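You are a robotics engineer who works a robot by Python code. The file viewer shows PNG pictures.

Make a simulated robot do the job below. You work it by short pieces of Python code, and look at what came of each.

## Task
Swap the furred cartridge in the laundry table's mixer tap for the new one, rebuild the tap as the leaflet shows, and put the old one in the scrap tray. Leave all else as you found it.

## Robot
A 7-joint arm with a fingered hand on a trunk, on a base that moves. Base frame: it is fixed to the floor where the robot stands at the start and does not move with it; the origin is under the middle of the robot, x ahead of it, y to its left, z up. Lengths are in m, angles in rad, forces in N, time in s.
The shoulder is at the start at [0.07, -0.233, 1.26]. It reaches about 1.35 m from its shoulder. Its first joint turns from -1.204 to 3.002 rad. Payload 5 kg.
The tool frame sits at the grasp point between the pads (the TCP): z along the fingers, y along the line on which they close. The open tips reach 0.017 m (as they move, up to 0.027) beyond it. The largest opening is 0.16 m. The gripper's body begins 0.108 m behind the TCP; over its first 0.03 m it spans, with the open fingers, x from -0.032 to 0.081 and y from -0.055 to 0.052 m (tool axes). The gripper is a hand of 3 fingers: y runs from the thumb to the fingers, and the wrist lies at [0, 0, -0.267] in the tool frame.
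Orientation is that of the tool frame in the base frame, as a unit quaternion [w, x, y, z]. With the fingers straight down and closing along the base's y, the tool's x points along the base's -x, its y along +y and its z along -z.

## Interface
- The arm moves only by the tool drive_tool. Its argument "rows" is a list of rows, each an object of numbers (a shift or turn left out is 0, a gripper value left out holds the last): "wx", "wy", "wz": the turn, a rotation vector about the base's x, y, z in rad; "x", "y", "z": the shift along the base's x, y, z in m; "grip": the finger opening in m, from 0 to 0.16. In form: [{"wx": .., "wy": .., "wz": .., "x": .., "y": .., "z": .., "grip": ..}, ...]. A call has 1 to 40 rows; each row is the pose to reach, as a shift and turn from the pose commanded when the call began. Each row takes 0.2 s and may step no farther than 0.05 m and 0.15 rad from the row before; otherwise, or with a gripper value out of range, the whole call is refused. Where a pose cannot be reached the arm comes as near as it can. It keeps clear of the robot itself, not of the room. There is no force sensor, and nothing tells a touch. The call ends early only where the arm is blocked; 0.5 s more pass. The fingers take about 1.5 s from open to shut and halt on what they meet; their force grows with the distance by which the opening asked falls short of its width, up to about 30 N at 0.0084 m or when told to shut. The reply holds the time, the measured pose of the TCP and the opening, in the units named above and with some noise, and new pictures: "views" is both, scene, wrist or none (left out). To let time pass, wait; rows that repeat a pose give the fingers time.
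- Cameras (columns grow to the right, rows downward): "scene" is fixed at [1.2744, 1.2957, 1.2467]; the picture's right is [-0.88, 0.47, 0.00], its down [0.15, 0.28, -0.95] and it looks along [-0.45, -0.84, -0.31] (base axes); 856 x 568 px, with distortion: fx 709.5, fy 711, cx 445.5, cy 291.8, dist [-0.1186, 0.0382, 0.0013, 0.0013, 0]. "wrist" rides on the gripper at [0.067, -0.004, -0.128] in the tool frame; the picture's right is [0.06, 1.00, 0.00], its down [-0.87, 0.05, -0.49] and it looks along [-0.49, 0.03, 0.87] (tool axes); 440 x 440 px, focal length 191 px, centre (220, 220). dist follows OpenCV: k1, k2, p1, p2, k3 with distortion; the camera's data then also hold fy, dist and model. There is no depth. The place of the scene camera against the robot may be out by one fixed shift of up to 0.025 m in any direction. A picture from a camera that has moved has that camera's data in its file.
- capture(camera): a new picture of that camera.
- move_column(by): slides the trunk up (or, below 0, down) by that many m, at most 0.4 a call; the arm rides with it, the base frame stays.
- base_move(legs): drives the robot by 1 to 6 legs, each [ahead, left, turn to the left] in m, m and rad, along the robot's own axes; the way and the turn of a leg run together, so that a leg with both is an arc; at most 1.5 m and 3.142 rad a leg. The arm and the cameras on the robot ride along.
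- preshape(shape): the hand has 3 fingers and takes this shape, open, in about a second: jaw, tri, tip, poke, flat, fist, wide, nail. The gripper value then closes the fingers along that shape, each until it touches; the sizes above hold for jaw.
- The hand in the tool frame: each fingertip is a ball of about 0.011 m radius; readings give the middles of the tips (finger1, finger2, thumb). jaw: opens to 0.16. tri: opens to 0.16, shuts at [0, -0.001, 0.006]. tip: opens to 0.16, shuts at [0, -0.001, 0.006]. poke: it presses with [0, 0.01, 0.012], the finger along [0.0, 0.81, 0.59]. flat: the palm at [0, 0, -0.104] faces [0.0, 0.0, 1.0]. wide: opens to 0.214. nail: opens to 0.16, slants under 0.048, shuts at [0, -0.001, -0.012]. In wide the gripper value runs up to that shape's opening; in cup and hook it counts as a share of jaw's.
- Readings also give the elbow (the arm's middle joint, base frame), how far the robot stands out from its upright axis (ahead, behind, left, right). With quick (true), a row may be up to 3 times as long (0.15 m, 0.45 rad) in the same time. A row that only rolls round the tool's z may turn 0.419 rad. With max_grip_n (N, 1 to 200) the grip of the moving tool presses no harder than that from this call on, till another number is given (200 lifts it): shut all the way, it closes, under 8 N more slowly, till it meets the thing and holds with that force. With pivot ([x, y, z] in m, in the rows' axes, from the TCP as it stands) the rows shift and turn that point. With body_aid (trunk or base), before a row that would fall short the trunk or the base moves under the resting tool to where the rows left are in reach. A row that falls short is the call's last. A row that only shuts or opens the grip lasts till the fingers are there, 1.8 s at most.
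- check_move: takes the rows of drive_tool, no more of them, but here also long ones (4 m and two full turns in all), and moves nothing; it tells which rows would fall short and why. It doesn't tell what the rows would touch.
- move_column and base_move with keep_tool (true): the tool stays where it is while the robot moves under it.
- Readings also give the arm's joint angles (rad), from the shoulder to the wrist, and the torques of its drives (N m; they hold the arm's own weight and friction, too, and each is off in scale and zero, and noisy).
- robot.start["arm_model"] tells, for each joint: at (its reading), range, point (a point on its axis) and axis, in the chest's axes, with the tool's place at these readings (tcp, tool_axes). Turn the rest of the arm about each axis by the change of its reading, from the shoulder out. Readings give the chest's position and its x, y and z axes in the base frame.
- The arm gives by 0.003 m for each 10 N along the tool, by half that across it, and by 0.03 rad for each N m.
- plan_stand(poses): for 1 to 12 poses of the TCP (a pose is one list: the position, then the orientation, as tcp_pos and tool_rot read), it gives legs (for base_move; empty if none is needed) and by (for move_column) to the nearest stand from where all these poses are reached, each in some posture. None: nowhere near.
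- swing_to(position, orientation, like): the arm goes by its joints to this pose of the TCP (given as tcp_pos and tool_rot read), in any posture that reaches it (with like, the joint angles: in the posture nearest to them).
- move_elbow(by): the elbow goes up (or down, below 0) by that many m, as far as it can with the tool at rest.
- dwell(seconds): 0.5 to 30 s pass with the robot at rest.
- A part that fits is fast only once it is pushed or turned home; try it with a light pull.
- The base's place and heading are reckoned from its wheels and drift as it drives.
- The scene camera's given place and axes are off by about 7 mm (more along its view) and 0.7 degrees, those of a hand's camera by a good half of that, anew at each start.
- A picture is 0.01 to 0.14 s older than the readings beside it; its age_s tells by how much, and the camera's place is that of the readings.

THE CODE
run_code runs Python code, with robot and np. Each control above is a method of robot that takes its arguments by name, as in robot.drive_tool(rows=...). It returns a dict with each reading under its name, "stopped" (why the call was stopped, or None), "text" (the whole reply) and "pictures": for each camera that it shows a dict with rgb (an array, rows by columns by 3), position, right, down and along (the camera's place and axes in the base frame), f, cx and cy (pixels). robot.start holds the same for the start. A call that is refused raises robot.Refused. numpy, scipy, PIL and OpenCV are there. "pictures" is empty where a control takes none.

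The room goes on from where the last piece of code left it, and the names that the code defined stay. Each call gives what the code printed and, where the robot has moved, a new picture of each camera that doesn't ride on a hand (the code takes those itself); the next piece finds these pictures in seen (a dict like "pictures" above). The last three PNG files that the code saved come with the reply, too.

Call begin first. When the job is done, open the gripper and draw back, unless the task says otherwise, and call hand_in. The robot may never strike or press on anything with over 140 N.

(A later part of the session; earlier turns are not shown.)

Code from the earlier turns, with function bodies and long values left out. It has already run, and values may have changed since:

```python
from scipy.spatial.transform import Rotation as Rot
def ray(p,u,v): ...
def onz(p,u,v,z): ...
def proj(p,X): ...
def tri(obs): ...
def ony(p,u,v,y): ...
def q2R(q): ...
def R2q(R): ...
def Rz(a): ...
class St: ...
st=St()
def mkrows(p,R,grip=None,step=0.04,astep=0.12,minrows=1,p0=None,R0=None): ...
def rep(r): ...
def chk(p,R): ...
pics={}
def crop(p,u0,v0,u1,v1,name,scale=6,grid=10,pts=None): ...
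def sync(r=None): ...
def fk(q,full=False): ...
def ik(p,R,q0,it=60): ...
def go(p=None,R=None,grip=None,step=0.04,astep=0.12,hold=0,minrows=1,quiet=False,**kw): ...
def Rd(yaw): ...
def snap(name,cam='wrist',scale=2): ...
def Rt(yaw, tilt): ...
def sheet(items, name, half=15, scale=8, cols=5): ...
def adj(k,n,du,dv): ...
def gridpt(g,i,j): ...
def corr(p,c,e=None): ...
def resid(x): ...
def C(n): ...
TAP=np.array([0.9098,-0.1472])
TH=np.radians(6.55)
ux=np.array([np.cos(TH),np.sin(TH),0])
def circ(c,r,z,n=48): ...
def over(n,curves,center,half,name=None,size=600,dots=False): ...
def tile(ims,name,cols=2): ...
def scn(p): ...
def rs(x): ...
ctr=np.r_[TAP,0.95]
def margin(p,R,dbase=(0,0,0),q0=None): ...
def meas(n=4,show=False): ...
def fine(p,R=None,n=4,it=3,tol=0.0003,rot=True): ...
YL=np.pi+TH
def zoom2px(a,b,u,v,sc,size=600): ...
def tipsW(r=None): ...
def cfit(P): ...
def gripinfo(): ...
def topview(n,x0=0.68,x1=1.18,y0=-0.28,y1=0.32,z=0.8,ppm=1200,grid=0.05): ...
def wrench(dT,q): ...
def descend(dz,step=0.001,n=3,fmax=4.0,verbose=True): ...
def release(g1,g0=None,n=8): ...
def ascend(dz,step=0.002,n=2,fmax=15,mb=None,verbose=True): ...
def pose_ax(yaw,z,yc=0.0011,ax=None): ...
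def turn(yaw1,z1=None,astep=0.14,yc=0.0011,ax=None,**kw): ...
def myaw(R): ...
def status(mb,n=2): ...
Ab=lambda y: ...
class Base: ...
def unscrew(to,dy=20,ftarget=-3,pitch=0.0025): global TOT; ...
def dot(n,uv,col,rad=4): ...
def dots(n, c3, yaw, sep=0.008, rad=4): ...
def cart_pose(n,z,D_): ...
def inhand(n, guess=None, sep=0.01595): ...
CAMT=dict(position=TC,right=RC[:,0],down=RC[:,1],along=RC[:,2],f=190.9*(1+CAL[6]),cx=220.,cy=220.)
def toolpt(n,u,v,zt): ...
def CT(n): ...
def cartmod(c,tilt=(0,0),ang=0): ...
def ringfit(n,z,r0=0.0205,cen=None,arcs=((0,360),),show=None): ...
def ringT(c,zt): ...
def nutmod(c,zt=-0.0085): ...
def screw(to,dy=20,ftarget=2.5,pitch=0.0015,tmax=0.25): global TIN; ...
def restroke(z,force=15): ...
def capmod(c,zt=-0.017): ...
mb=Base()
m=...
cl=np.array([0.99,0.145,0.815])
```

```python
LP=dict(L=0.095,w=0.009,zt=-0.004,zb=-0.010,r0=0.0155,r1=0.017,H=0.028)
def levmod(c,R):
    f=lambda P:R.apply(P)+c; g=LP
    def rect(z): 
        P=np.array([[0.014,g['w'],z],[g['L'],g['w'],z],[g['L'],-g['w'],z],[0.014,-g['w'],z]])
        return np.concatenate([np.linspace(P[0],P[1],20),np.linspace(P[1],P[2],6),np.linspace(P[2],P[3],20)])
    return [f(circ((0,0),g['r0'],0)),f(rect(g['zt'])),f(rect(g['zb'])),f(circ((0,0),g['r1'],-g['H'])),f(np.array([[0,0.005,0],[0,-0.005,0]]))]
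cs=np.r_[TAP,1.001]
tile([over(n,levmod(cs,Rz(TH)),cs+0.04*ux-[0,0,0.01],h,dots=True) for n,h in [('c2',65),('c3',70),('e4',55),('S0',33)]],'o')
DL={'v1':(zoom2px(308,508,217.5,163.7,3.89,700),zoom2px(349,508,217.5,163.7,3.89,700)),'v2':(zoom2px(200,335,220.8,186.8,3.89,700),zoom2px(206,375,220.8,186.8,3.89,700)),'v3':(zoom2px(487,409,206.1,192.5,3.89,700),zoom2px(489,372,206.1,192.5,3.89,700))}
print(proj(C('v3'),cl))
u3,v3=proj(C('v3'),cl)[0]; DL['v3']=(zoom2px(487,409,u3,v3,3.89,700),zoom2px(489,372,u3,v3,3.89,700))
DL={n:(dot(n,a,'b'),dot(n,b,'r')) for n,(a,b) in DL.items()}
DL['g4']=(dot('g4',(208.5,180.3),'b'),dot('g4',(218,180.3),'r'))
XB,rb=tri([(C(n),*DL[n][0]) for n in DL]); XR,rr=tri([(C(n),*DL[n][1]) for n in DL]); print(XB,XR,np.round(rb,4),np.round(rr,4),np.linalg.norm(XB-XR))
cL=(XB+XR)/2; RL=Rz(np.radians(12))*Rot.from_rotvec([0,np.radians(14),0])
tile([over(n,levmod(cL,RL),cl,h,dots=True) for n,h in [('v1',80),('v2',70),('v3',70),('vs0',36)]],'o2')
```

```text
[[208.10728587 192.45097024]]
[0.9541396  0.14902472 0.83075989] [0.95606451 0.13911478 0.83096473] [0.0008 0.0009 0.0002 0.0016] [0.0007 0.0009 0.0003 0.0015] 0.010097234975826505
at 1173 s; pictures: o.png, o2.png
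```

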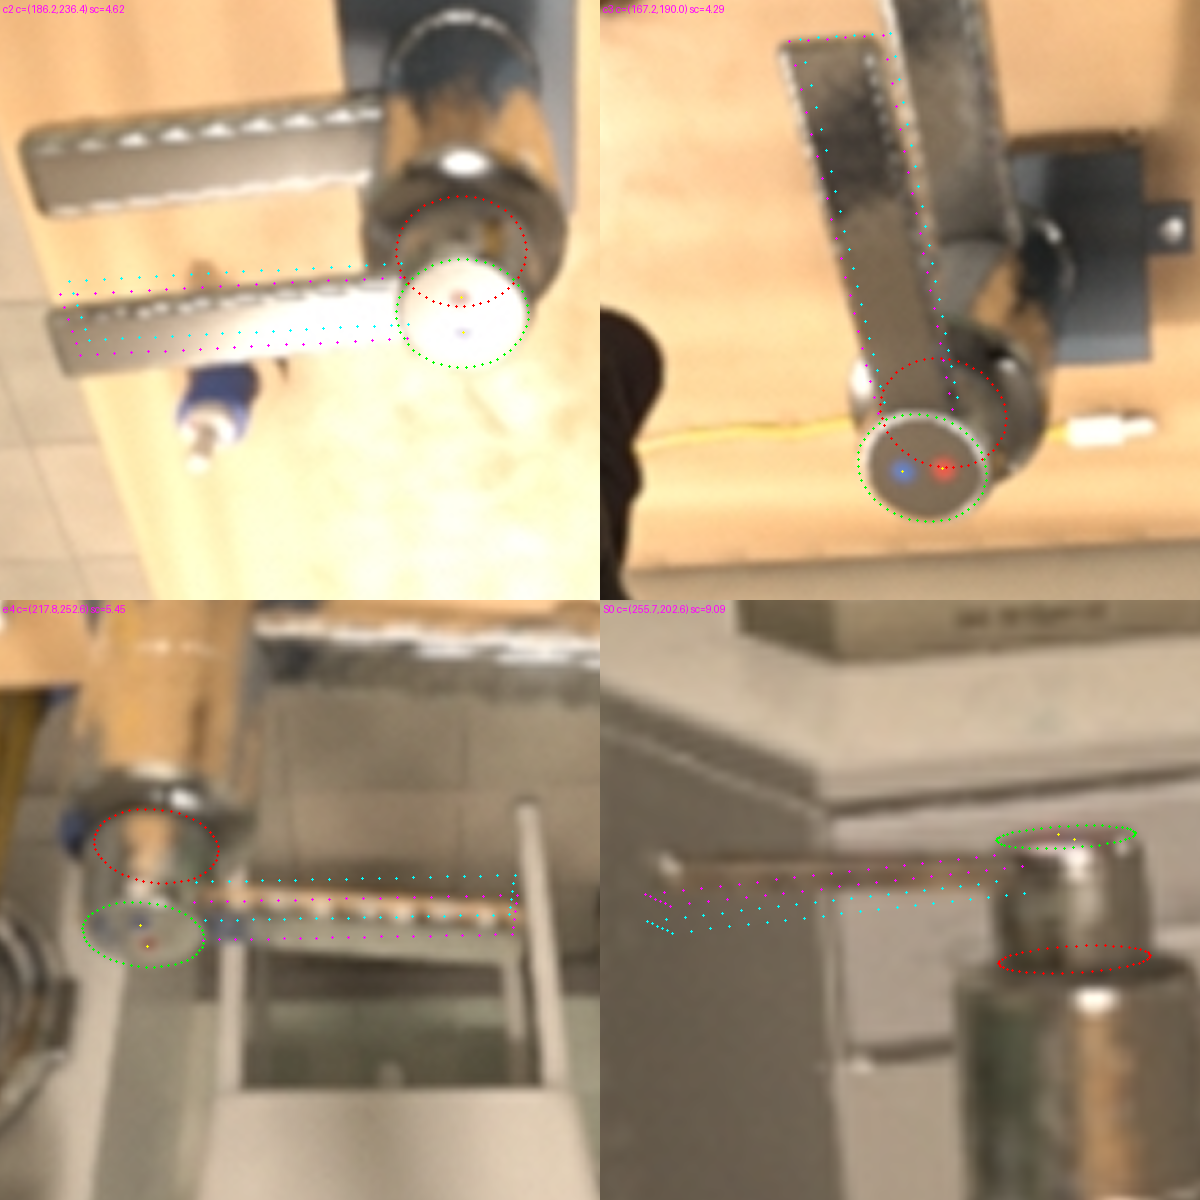

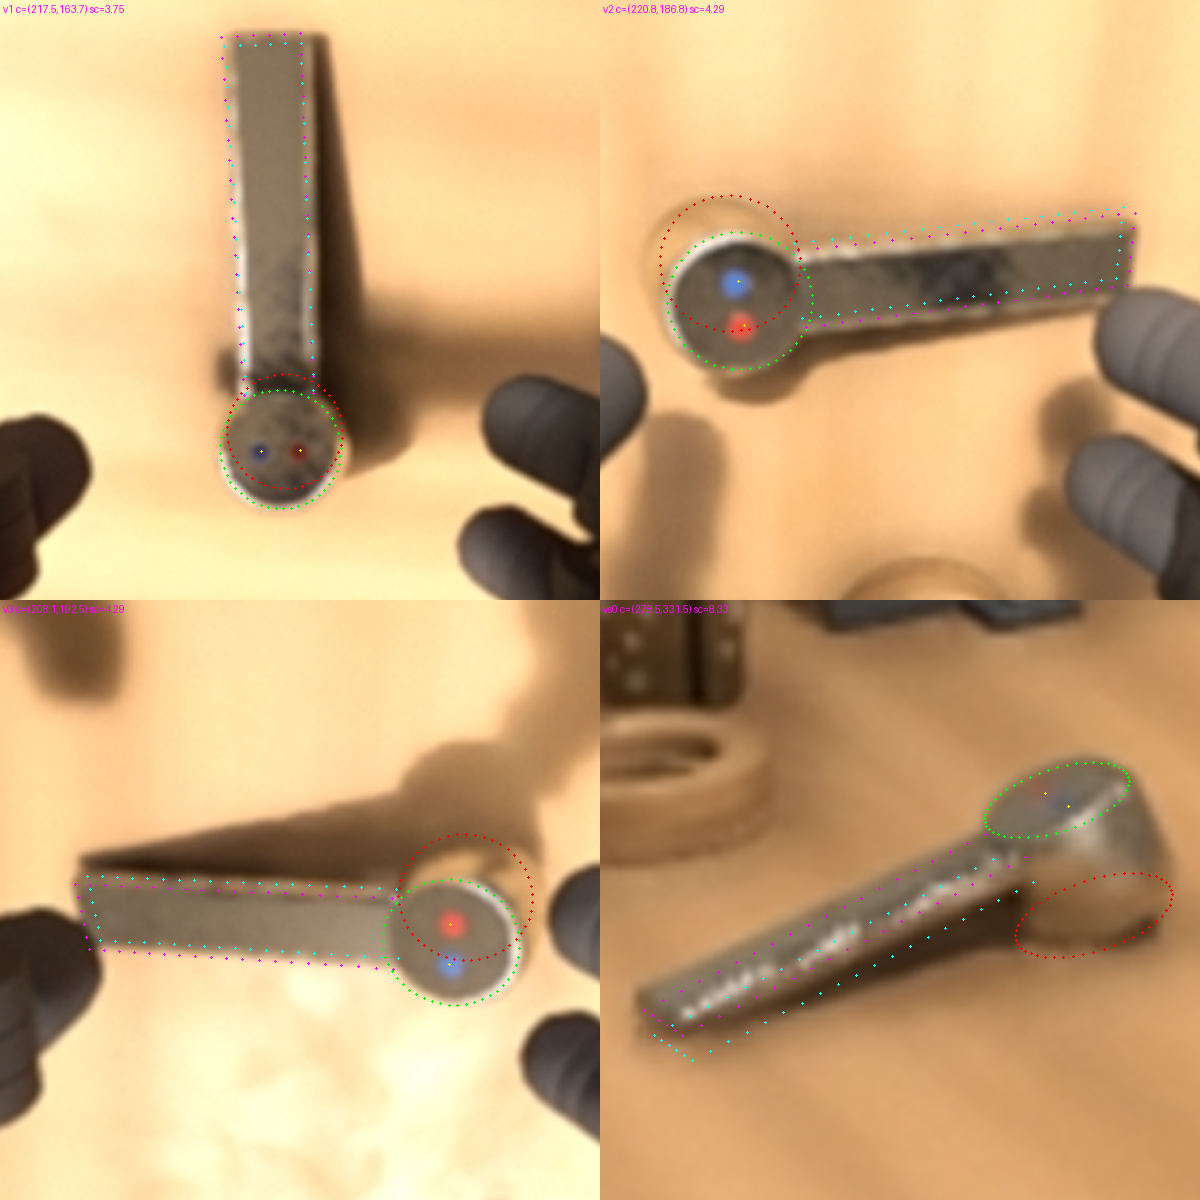

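```python
LP.update(slope=0.11,L=0.094,w=0.0095)
def levmod(c,R):
    f=lambda P:R.apply(P)+c; g=LP
    def rect(z): 
        z2=z+g['slope']*(g['L']-0.014)
        P=np.array([[0.014,g['w'],z],[g['L'],g['w'],z2],[g['L'],-g['w'],z2],[0.014,-g['w'],z]])
        return np.concatenate([np.linspace(P[0],P[1],20),np.linspace(P[1],P[2],6),np.linspace(P[2],P[3],20)])
    return [f(circ((0,0),g['r0'],0)),f(rect(g['zt'])),f(rect(g['zb'])),f(circ((0,0),g['r1'],-g['H'])),f(np.array([[0,0.005,0],[0,-0.005,0]]))]
tile([over(n,levmod(cs,Rz(TH)),cs+0.04*ux-[0,0,0.01],h,dots=True) for n,h in [('c2',65),('c4',65),('e4',55),('S0',33)]],'o')
RL=Rz(np.radians(11.2))*Rot.from_rotvec([0,np.radians(19),0])
tile([over(n,levmod(cL,RL),cl,h,dots=True) for n,h in [('v1',80),('v2',70),('v3',70),('vs0',36)]],'o2')
OFF=np.radians(16)
RG=RL*Rd(np.pi-OFF); pG=cL-RG.apply([0,0.0017,-0.0065]); print(pG)
go([0.985,0.14,0.89],Rd(YL-OFF),astep=0.14); st.yaw=YL-OFF
chk(pG,RG); print(margin(pG,RG),margin(pG,RG,(0,0,-0.08)))
```

```text
[0.95314338 0.14534779 0.82456388]
t 1175.6 tcp [0.9849, 0.1406, 0.8884] err [-0.0001  0.0006 -0.0016] rerr [-0.    -0.     0.003] gap 0.0799 stop None
every row is in reach
fingertips at the last pose, as now bent (base frame): [[0.962, 0.094, 0.817], [0.933, 0.098, 0.827], [0.955, 0.198, 0.814]]
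 0.10  0.16
at 1176 s; pictures: scene, o.png, o2.png
```

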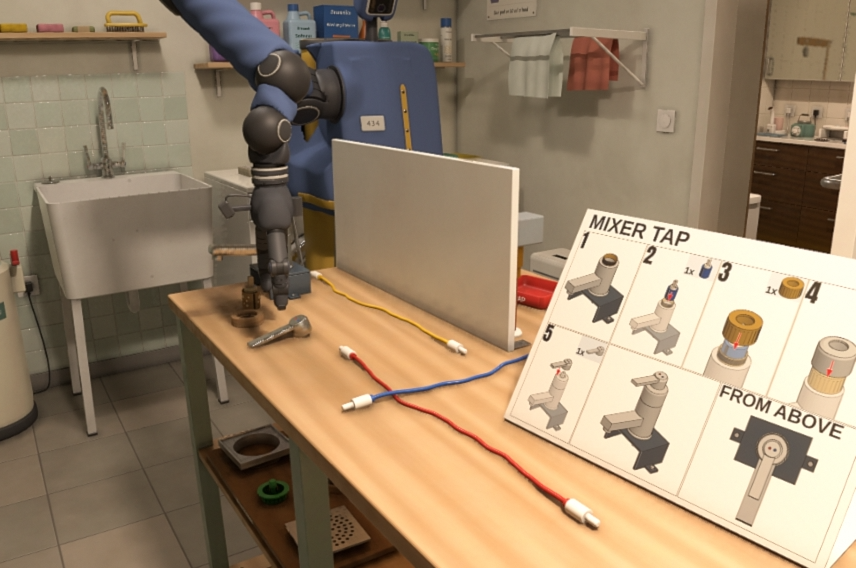

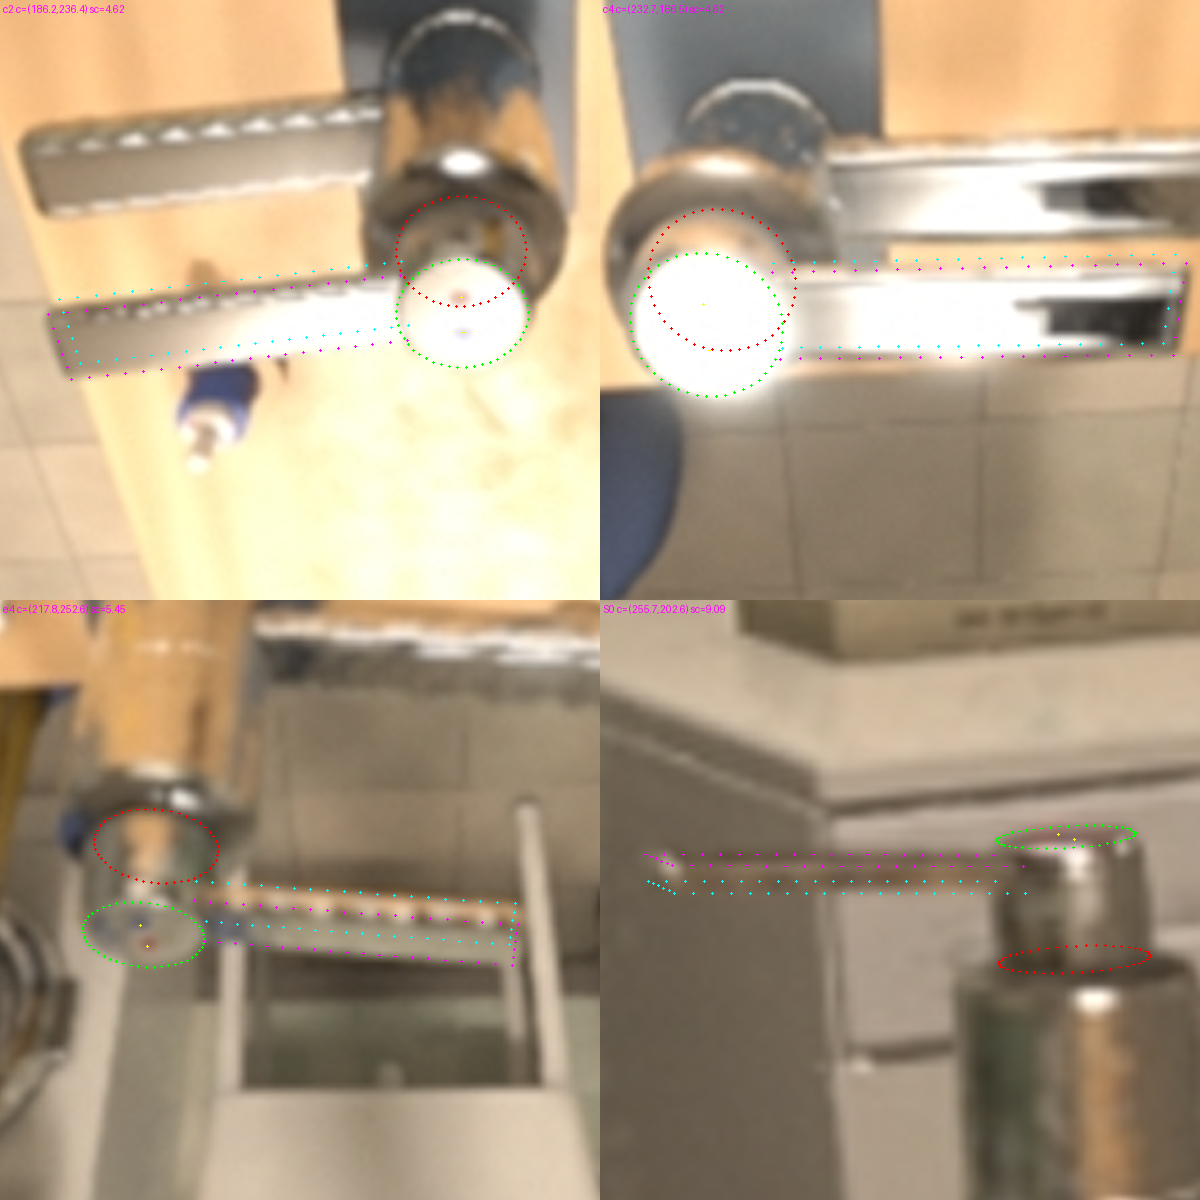

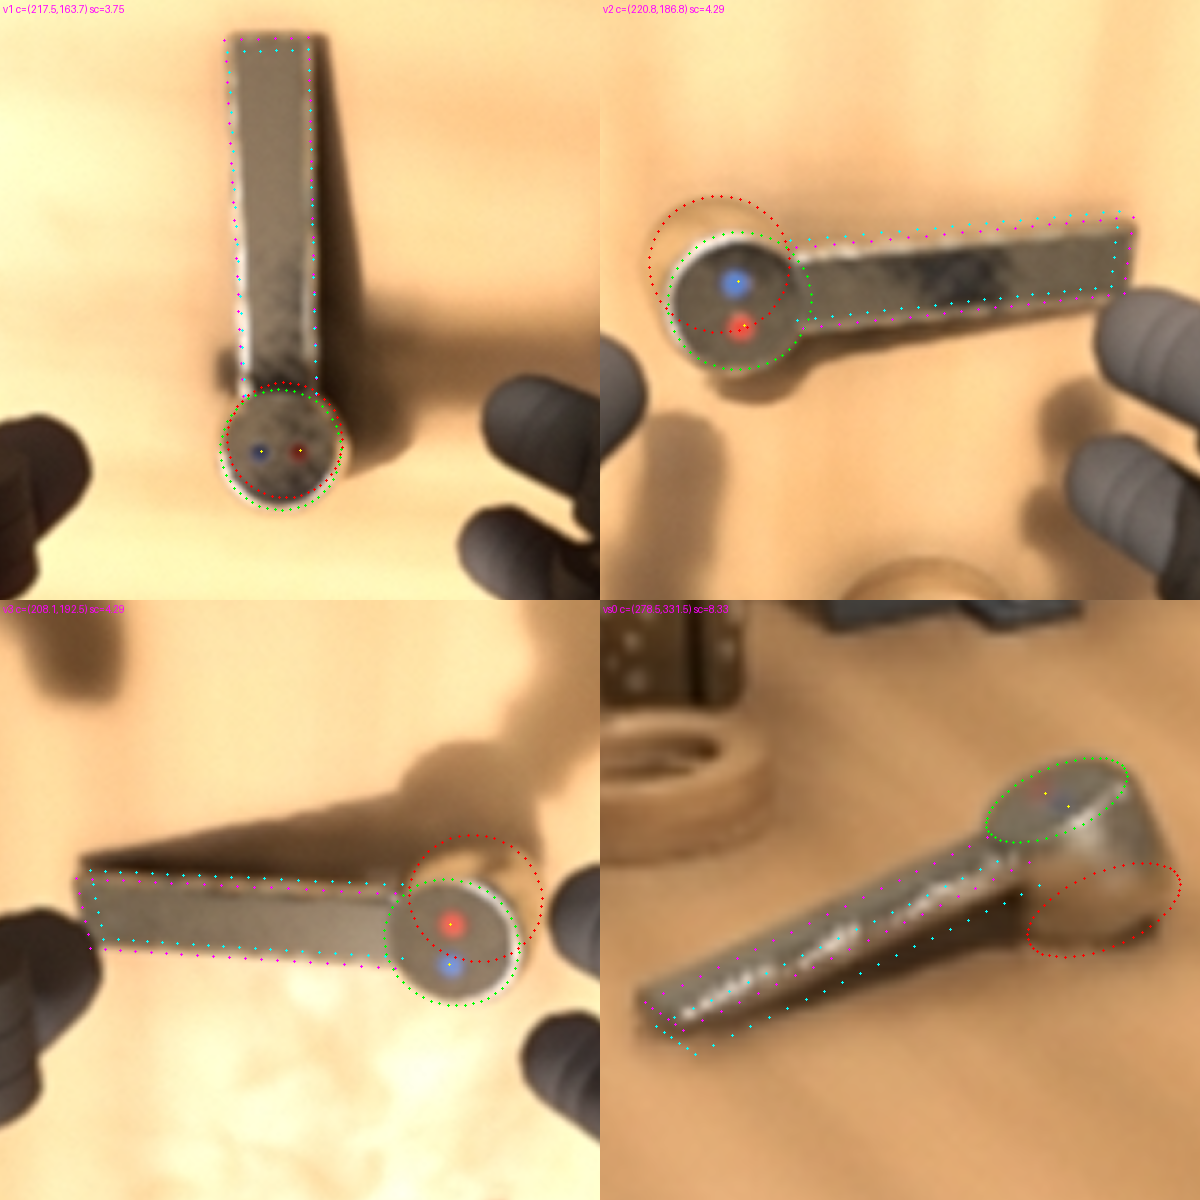

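```python
RL=Rz(np.radians(11.0))*Rot.from_rotvec([0,np.radians(18),0]); RG=RL*Rd(np.pi-OFF); pG=cL-RG.apply([0,0.0017,-0.0065])+[0,-0.0013,0.0015]
ax=RG.apply([0,0,-1])
go(pG+0.045*ax,RG,grip=0.052,step=0.02); go(pG+0.02*ax,step=0.01,hold=1); snap('w1',scale=0)
RLT=Rd(np.pi-OFF).inv()  # lever axes in the tool frame, as planned
def levT(n,zt,guess=None):
    c0=np.array([0,0.0017,zt]); e=RLT.apply([0,0.005,0])
    b=dot(n,proj(CAMT,c0+e)[0] if guess is None else guess[0],'b',4); r_=dot(n,proj(CAMT,c0-e)[0] if guess is None else guess[1],'r',4)
    B=toolpt(n,*b,zt); Rr=toolpt(n,*r_,zt); d=Rr-B
    print(n,b.round(1),r_.round(1),'centre',((B+Rr)/2).round(4),'ang %.1f'%np.degrees(np.arctan2(d[0],d[1])),'sep %.5f'%np.linalg.norm(d)); return (B+Rr)/2
c=levT('w1',0.0135)
over(CT('w1'),levmod(np.array([0,0.0017,0.0135]),RLT),(205,145),100,'o',dots=True,size=800)
```

```text
t 1176.6 tcp [0.9665, 0.1474, 0.8674] err [-0.0004  0.0007 -0.0014] rerr [ 0.002 -0.     0.004] gap 0.0487 stop None
t 1177.6 tcp [0.9566, 0.1466, 0.8427] err [-0.0027  0.0013 -0.0024] rerr [ 0.002 -0.     0.004] gap 0.0518 stop None
w1 [210.  207.5] [221.5 205. ] centre [0.0006 0.0018 0.0135] ang 16.2 sep 0.00993
at 1178 s; pictures: scene, o.png
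```

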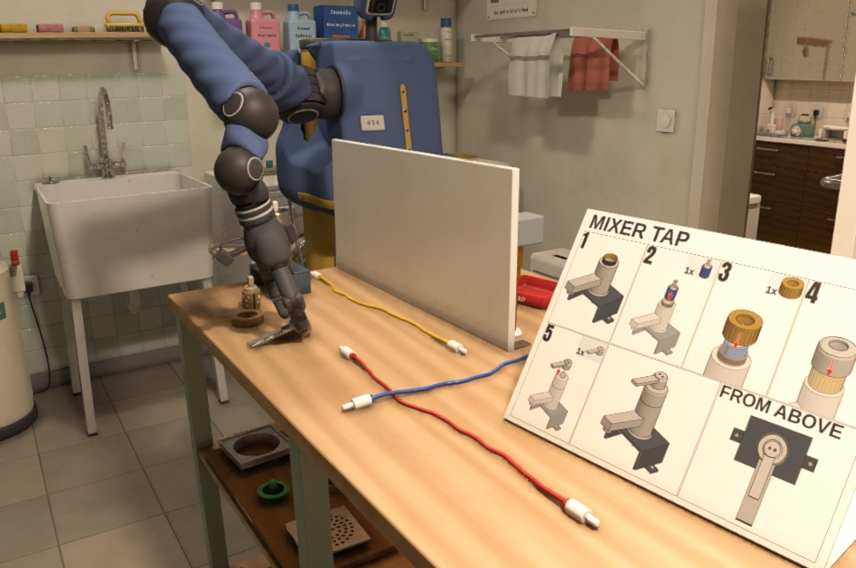

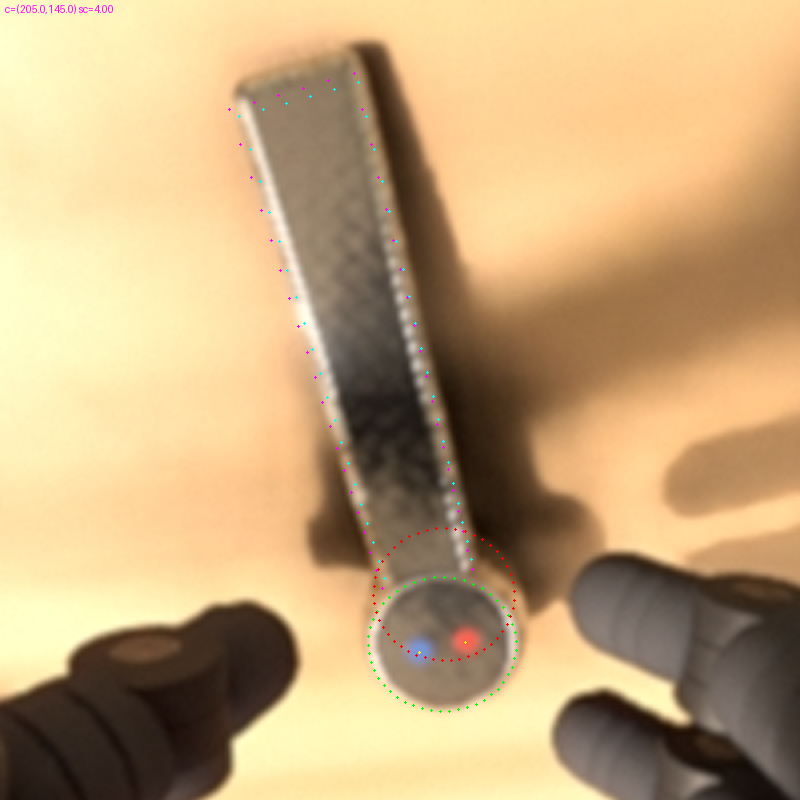

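```python
mb=meas(4)
go(pG+0.005*ax,step=0.005,hold=1); status(mb,3)
go(pG-0.0005*ax+RG.apply([0.0003,0,0]),step=0.003,hold=1); status(mb,3); snap('w2',scale=0); levT('w2',-0.007)
go(grip=0.0,max_grip_n=5,hold=6,quiet=True); gripinfo(); status(mb,3); snap('w3',scale=0); levT('w3',-0.007)
go(grip=0.0,max_grip_n=14,hold=2,quiet=True); gripinfo(); status(mb,3)
go(st.p+[0,0,0.012],step=0.003); go(st.p+[0,0,0.03],step=0.01,hold=1); snap('w4',scale=0); c4_=levT('w4',-0.007)
hubf3=toolpt('f3',428/2-.25,440/2-.25,-0.0095)
tile([over(CT('f3'),levmod(hubf3,Rd(np.pi).inv()),(205,140),105,dots=True,size=700)]+[over(CT(n),levmod(c4_,RLT),(205,140),105,dots=True,size=700) for n in ['w2','w3','w4']],'o')
```

```text
t 1180.5 tcp [0.9532, 0.1458, 0.828] err [-0.0016  0.0014 -0.0028] rerr [ 0.003 -0.     0.002] gap 0.0518 stop None
yaw 170.6 lag -3.83 zc 0.8308 zm 0.8296 dxy [-0.001   0.0018] F [-0.7  0.3 -0. ] T7 -0.33 gap 0.0518 j7 -0.85
t 1182.7 tcp [0.9523, 0.1451, 0.8241] err [-0.0011  0.0011 -0.0014] rerr [ 0.003 -0.     0.002] gap 0.0518 stop None
yaw 170.6 lag -3.83 zc 0.8255 zm 0.8244 dxy [-0.001  0.001] F [-0.3  0.1  0.4] T7 -0.34 gap 0.0518 j7 -0.85
w2 [208.5 220.2] [221.4 217.6] centre [-0.0001  0.0015 -0.007 ] ang 16.4 sep 0.00994
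tips [[0.0151, 0.025, 0.0057], [-0.0145, 0.0252, 0.0074], [0.0, -0.0245, 0.0056]] gap 0.0266 centre tool [0.0001 0.0025] r 0.0160 world [0.9508 0.1423] z [0.8165 0.8237 0.8171]
yaw 170.6 lag -3.83 zc 0.8255 zm 0.8243 dxy [-0.001  0.001] F [-0.7  0.3 -0.4] T7 -0.35 gap 0.0274 j7 -0.85
w3 [209.6 220. ] [222.6 217.4] centre [ 0.0001  0.0024 -0.007 ] ang 15.8 sep 0.01000
tips [[0.0149, 0.024, 0.0058], [-0.0148, 0.0238, 0.0071], [-0.0005, -0.0241, 0.0043]] gap 0.028 centre tool [0.0002 0.0022] r 0.0153 world [0.951  0.1426] z [0.816  0.8236 0.8181]
yaw 170.6 lag -3.83 zc 0.8255 zm 0.8242 dxy [-0.001  0.001] F [-0.3 -0.2  0.1] T7 -0.34 gap 0.0264 j7 -0.85
t 1192.1 tcp [0.9531, 0.1452, 0.8355] err [-0.0003  0.0012 -0.002 ] rerr [ 0.002 -0.     0.004] gap 0.0266 stop None
t 1193.2 tcp [0.9533, 0.1452, 0.8658] err [-0.0001  0.0012 -0.0017] rerr [ 0.003 -0.     0.002] gap 0.0266 stop None
w4 [209.5 219.7] [222.3 216.8] centre [ 0.0005  0.0022 -0.007 ] ang 17.2 sep 0.00989
at 1193 s; pictures: scene, o.png
```

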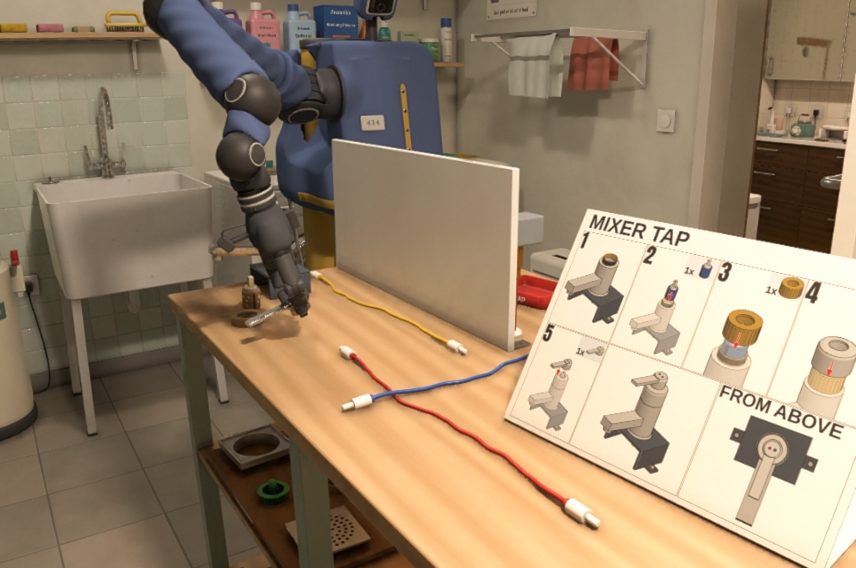

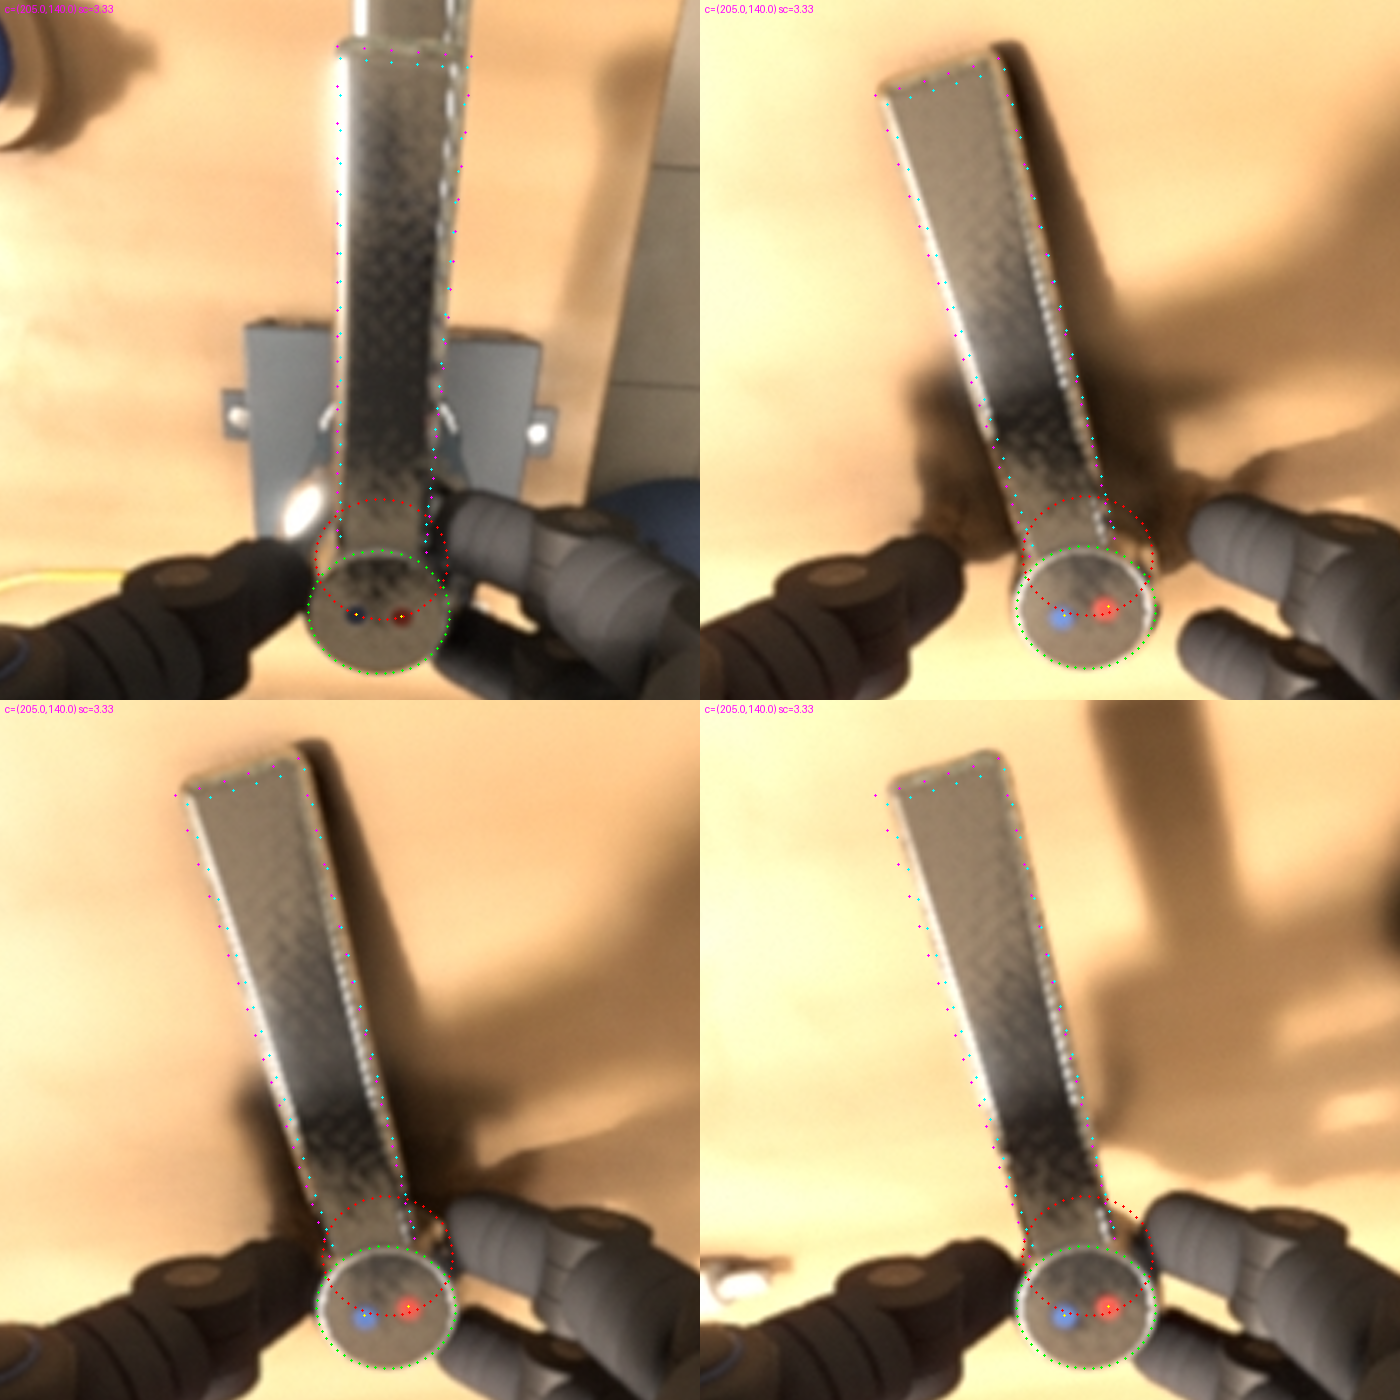

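```python
AXS=np.array([0.9088,-0.1487]); OFF2=np.radians(14.8); YV=np.radians(186.0)-OFF2
go([0.955,0.14,1.06],Rd(YV),step=0.03); st.yaw=YV
def lev_pose(z,c=(0.0005,0.0022),ax_=None):
    R=Rd(st.yaw); return np.r_[AXS if ax_ is None else ax_,z]-R.apply([c[0],c[1],0]),R
go(*lev_pose(1.06),step=0.03); go(*lev_pose(1.02),step=0.01,hold=1); snap('x1',scale=0); snap('xs1','scene',0); c5=levT('x1',-0.007)
RLT=Rd(np.pi-OFF2).inv()
ztop=st.last['tcp_pos'][2]+0.007
tile([over('S0',levmod(cs,Rz(TH)),cs+0.04*ux-[0,0,0.01],33,dots=True,size=800),over('xs1',levmod(np.r_[TAP,ztop],Rz(TH)),np.r_[TAP,ztop]+0.04*ux-[0,0,0.01],33,dots=True,size=800)],'o')
tile([over(CT('x1'),levmod(c5,RLT),(205,140),105,dots=True,size=800),over(CT('x1'),[circ(c5,0.0275,1.019-0.969),circ(c5,0.0275,1.019-0.916),circ(c5,0.028,1.019-0.851)],(215,190),50,dots=True,size=800)],'o2')
```

```text
t 1195.1 tcp [0.9536, 0.1406, 1.0579] err [-0.0014  0.0006 -0.0021] rerr [0.002 0.004 0.001] gap 0.0267 stop None
t 1197.5 tcp [0.9088, -0.1459, 1.0571] err [ 0.0002  0.0005 -0.0029] rerr [-0.    -0.002  0.003] gap 0.0267 stop None
t 1198.8 tcp [0.9077, -0.145, 1.0177] err [-0.0009  0.0014 -0.0023] rerr [-0.004  0.     0.001] gap 0.0267 stop None
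x1 [209.8 219.6] [222.5 216.6] centre [ 0.0006  0.0024 -0.007 ] ang 18.2 sep 0.00979
at 1199 s; pictures: scene, o.png, o2.png
```

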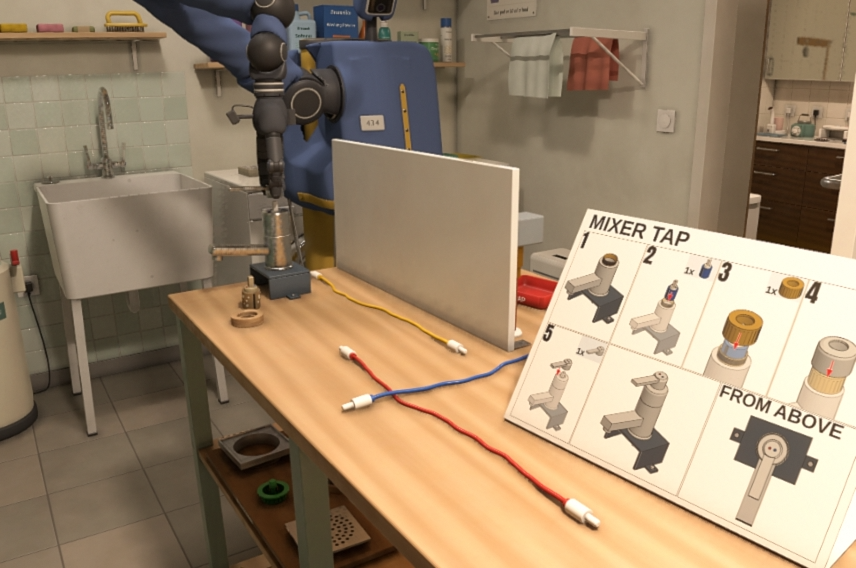

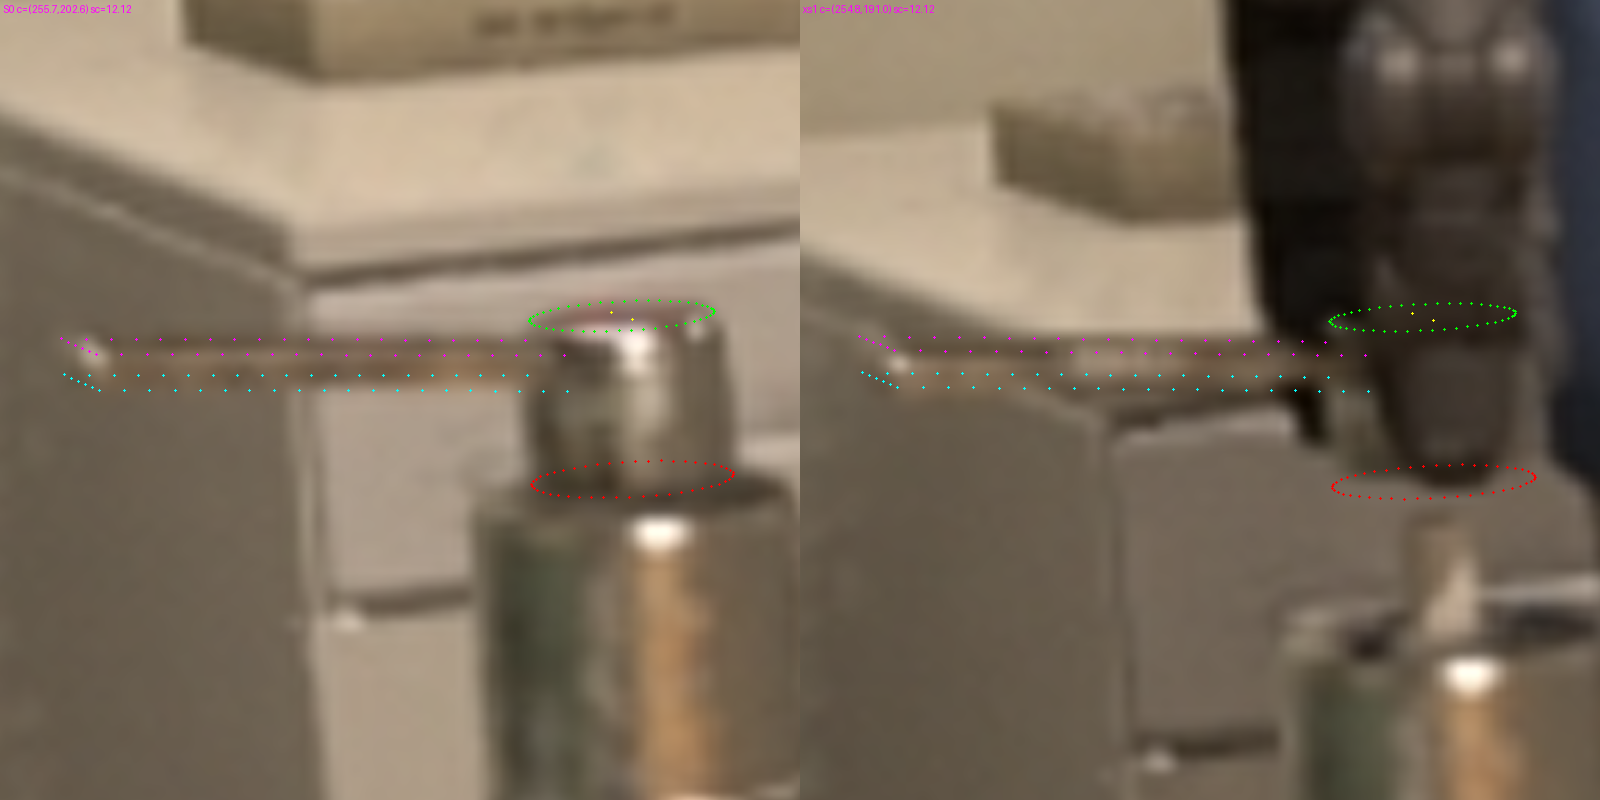

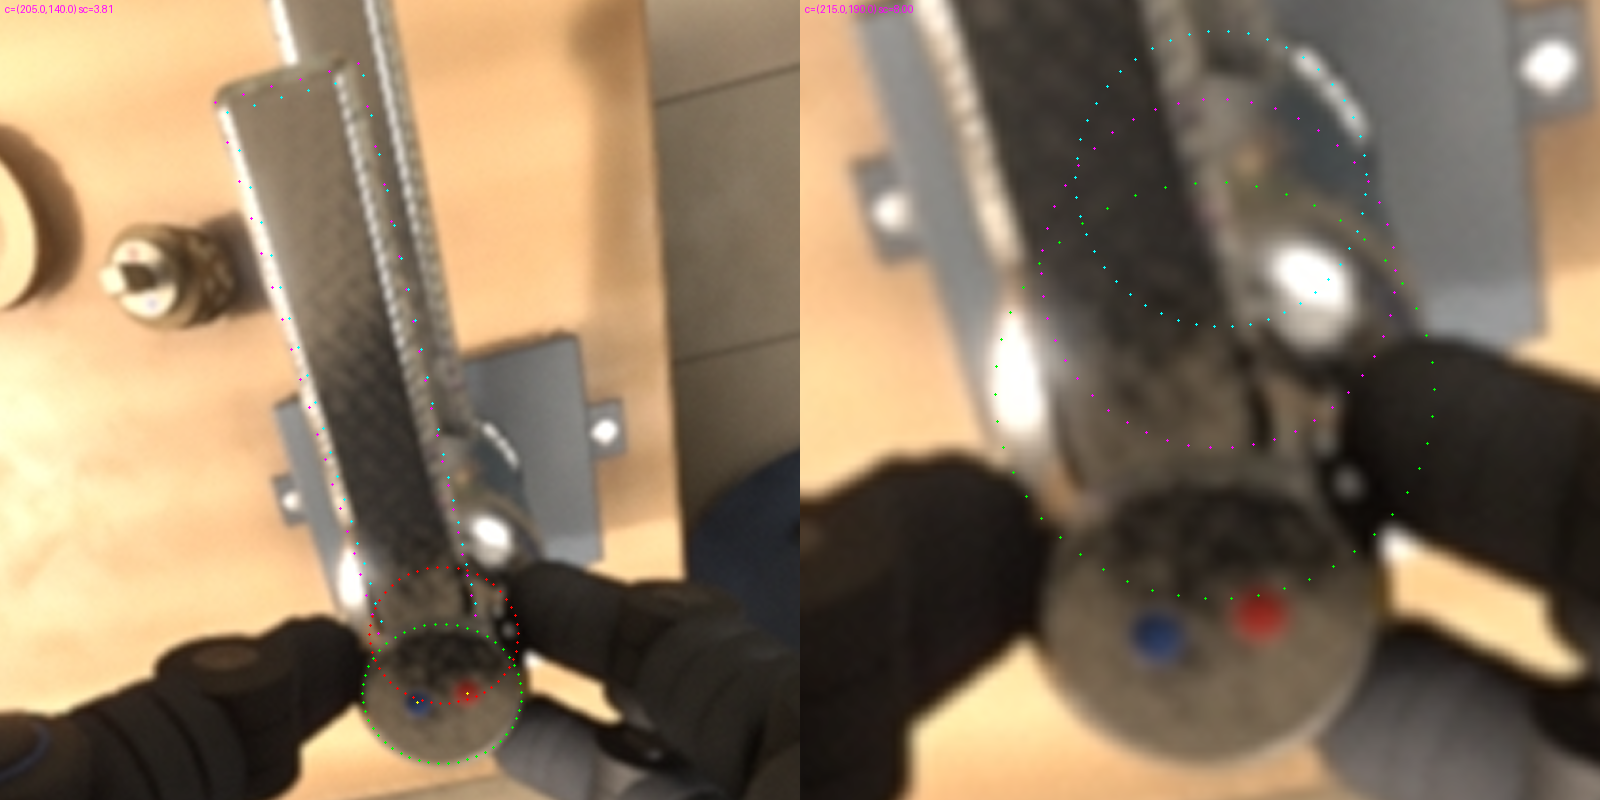

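```python
go(*lev_pose(1.018,c=(0.0006,0.0024)),quiet=True)
print(descend(0.028,fmax=4,n=3)); snap('x2',scale=0); snap('xs2','scene',0); c6=levT('x2',-0.007)
tile([over('S0',[],cs+0.04*ux-[0,0,0.01],33,size=700),over('xs2',[],cs+0.04*ux-[0,0,0.01],33,size=700),over(CT('x1'),levmod(c5,RLT),(205,140),105,dots=True,size=700),over(CT('x2'),levmod(c5,RLT),(205,140),105,dots=True,size=700)],'o')
```

```text
zc 1.0160 zm 1.0152 dxy [-0.0005  0.0018] F [ 0.  -0.   0.6] T7 -0.05 gap 0.0266
zc 1.0150 zm 1.0138 dxy [0.0007 0.0009] F [-0.1 -0.1  0.2] T7 -0.02 gap 0.0266
zc 1.0140 zm 1.0141 dxy [-0.0008  0.0011] F [0.3 0.2 0.8] T7 0.01 gap 0.0266
zc 1.0130 zm 1.0133 dxy [-0.0002  0.0014] F [ 0.1 -0.1  0.3] T7 0.00 gap 0.0266
zc 1.0120 zm 1.0117 dxy [-0.0006  0.001 ] F [0.2 0.1 0.4] T7 -0.02 gap 0.0259
zc 1.0110 zm 1.0097 dxy [0.0003 0.0011] F [-0.3  0.2 -0.2] T7 -0.00 gap 0.0259
zc 1.0100 zm 1.0088 dxy [0.0003 0.0011] F [-0.1  0.1  0.4] T7 0.04 gap 0.0259
zc 1.0090 zm 1.0077 dxy [0.0003 0.0017] F [0.9 0.5 0. ] T7 0.09 gap 0.0259
zc 1.0080 zm 1.0080 dxy [0.0006 0.0003] F [0.6 0.2 2.1] T7 0.04 gap 0.0259
zc 1.0070 zm 1.0069 dxy [0.0014 0.0023] F [1.1 0.  4.1] T7 -0.02 gap 0.0264
True
x2 [210.5 219.8] [223.7 216.9] centre [ 0.0005  0.0031 -0.007 ] ang 16.9 sep 0.01013
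at 1223 s; pictures: scene, o.png
```

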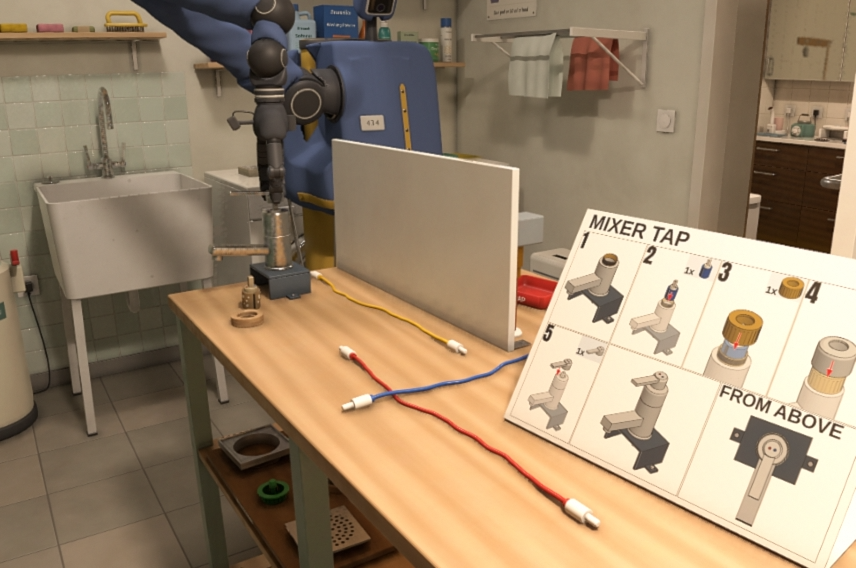

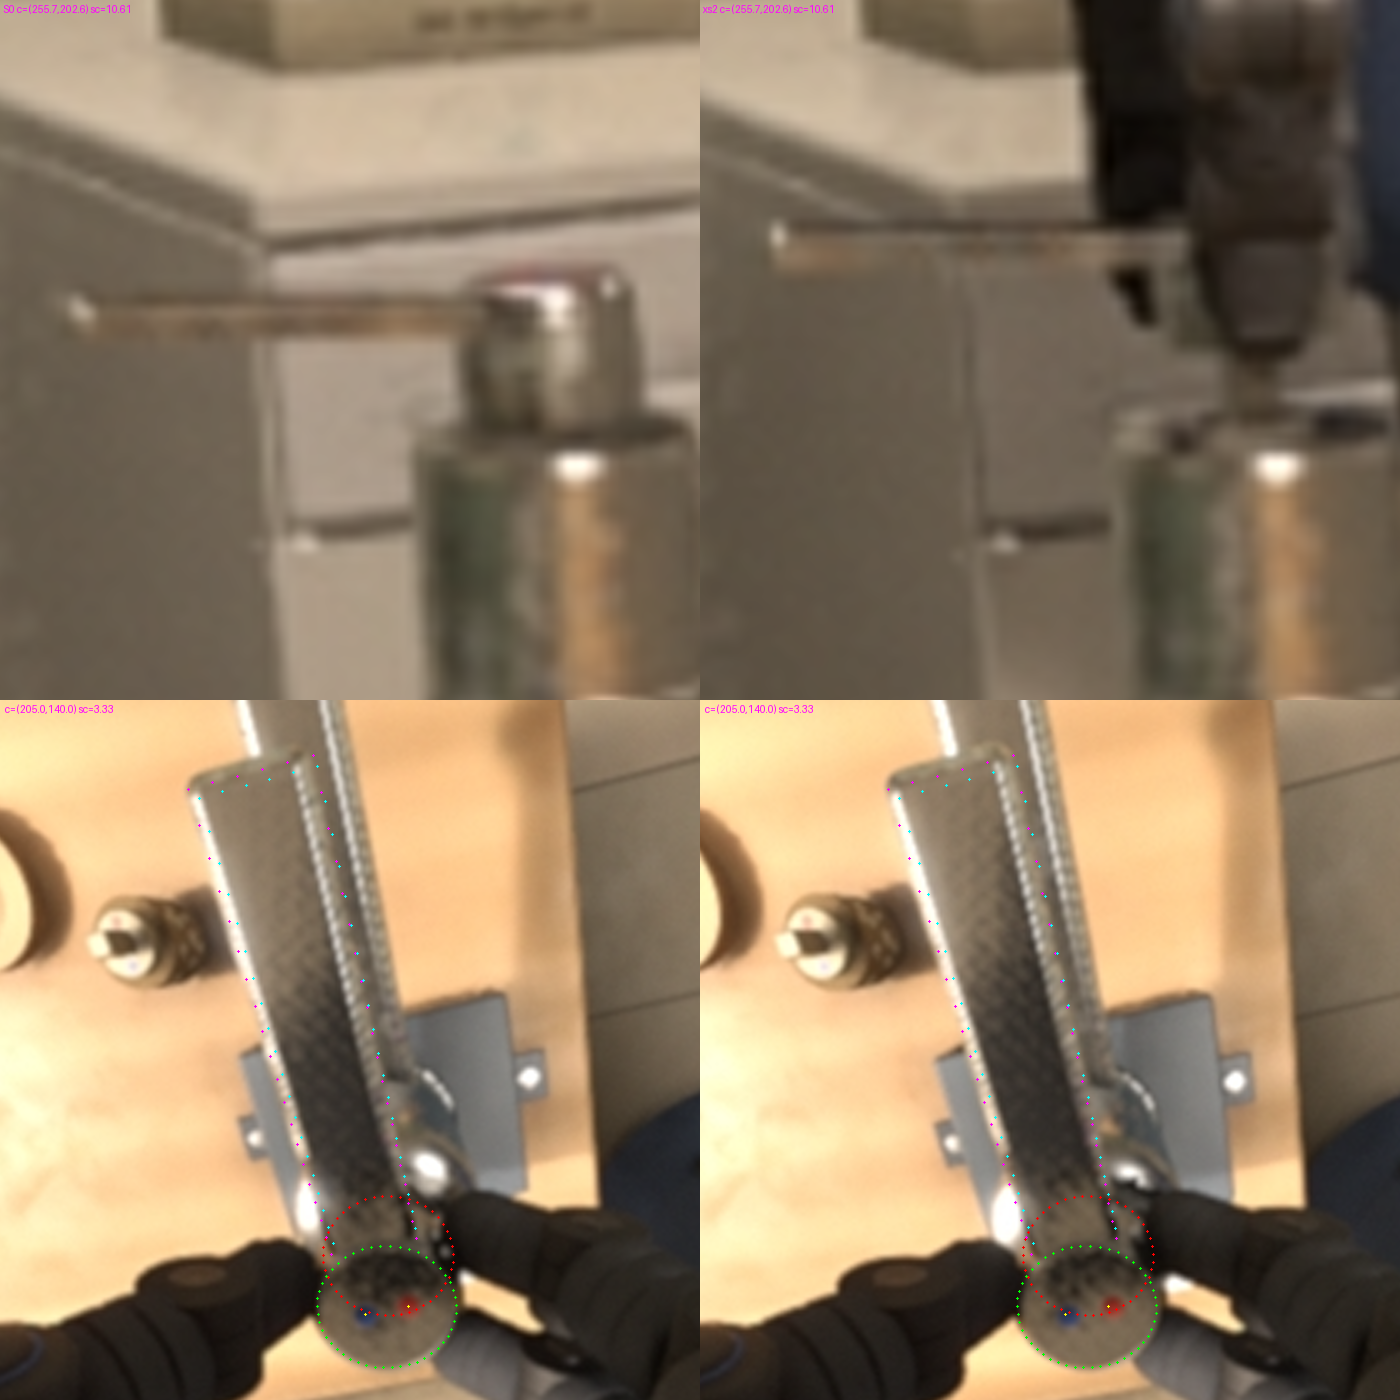

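```python
go(st.p+[0,0,0.006],step=0.002,hold=1); snap('x3',scale=0); snap('xs3','scene',0); c7=levT('x3',-0.007); gripinfo()
def blob(n,uv,rad=4):
    G=pics[n]['rgb'].astype(float).min(2); u,v=uv
    for it in range(5):
        yy,xx=np.mgrid[int(round(v))-rad-1:int(round(v))+rad+2,int(round(u))-rad-1:int(round(u))+rad+2]
        d=np.hypot(xx-u,yy-v); Sg=G[yy,xx]; pk=Sg[d<rad].max(); bg=np.median(Sg[(d>rad-1)&(d<rad+.5)])
        W=np.clip(Sg-(bg+0.35*(pk-bg)),0,None)*(d<rad); u,v=(W*xx).sum()/W.sum(),(W*yy).sum()/W.sum()
    return np.array([u,v])
# the stem's place, seen in earlier pictures without the lever
stemtop=np.r_[0.9086,-0.1476,0.9905]
def sq(c,a,h,z): 
    P=np.array([[1,1],[1,-1],[-1,-1],[-1,1],[1,1]])*h; P=P@np.array([[np.cos(a),np.sin(a)],[-np.sin(a),np.cos(a)]])+c[:2]
    return np.concatenate([np.linspace(np.r_[P[i],z],np.r_[P[i+1],z],6) for i in range(4)])
tile([over(n,[sq(stemtop,TH,0.004,0.9905),circ(stemtop,0.0275,0.969)],np.r_[TAP,0.97],35,dots=True) for n in ['h1','v0']]+[over(n,[],np.r_[TAP,0.995],16) for n in ['xs1','xs3','S0','vs0']],'o')
```

```text
t 1224.3 tcp [0.9082, -0.1452, 1.0109] err [-0.0004  0.001  -0.0021] rerr [-0.004  0.     0.001] gap 0.0264 stop None
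x3 [210.5 219.3] [223.5 216.3] centre [ 0.0009  0.003  -0.007 ] ang 17.9 sep 0.01003
tips [[0.0149, 0.024, 0.0058], [-0.015, 0.0251, 0.0059], [0.0, -0.024, 0.0044]] gap 0.0264 centre tool [-0.0009  0.0026] r 0.0156 world [ 0.907  -0.1476] z [1.0052 1.0051 1.0064]
at 1224 s; pictures: scene, o.png
```

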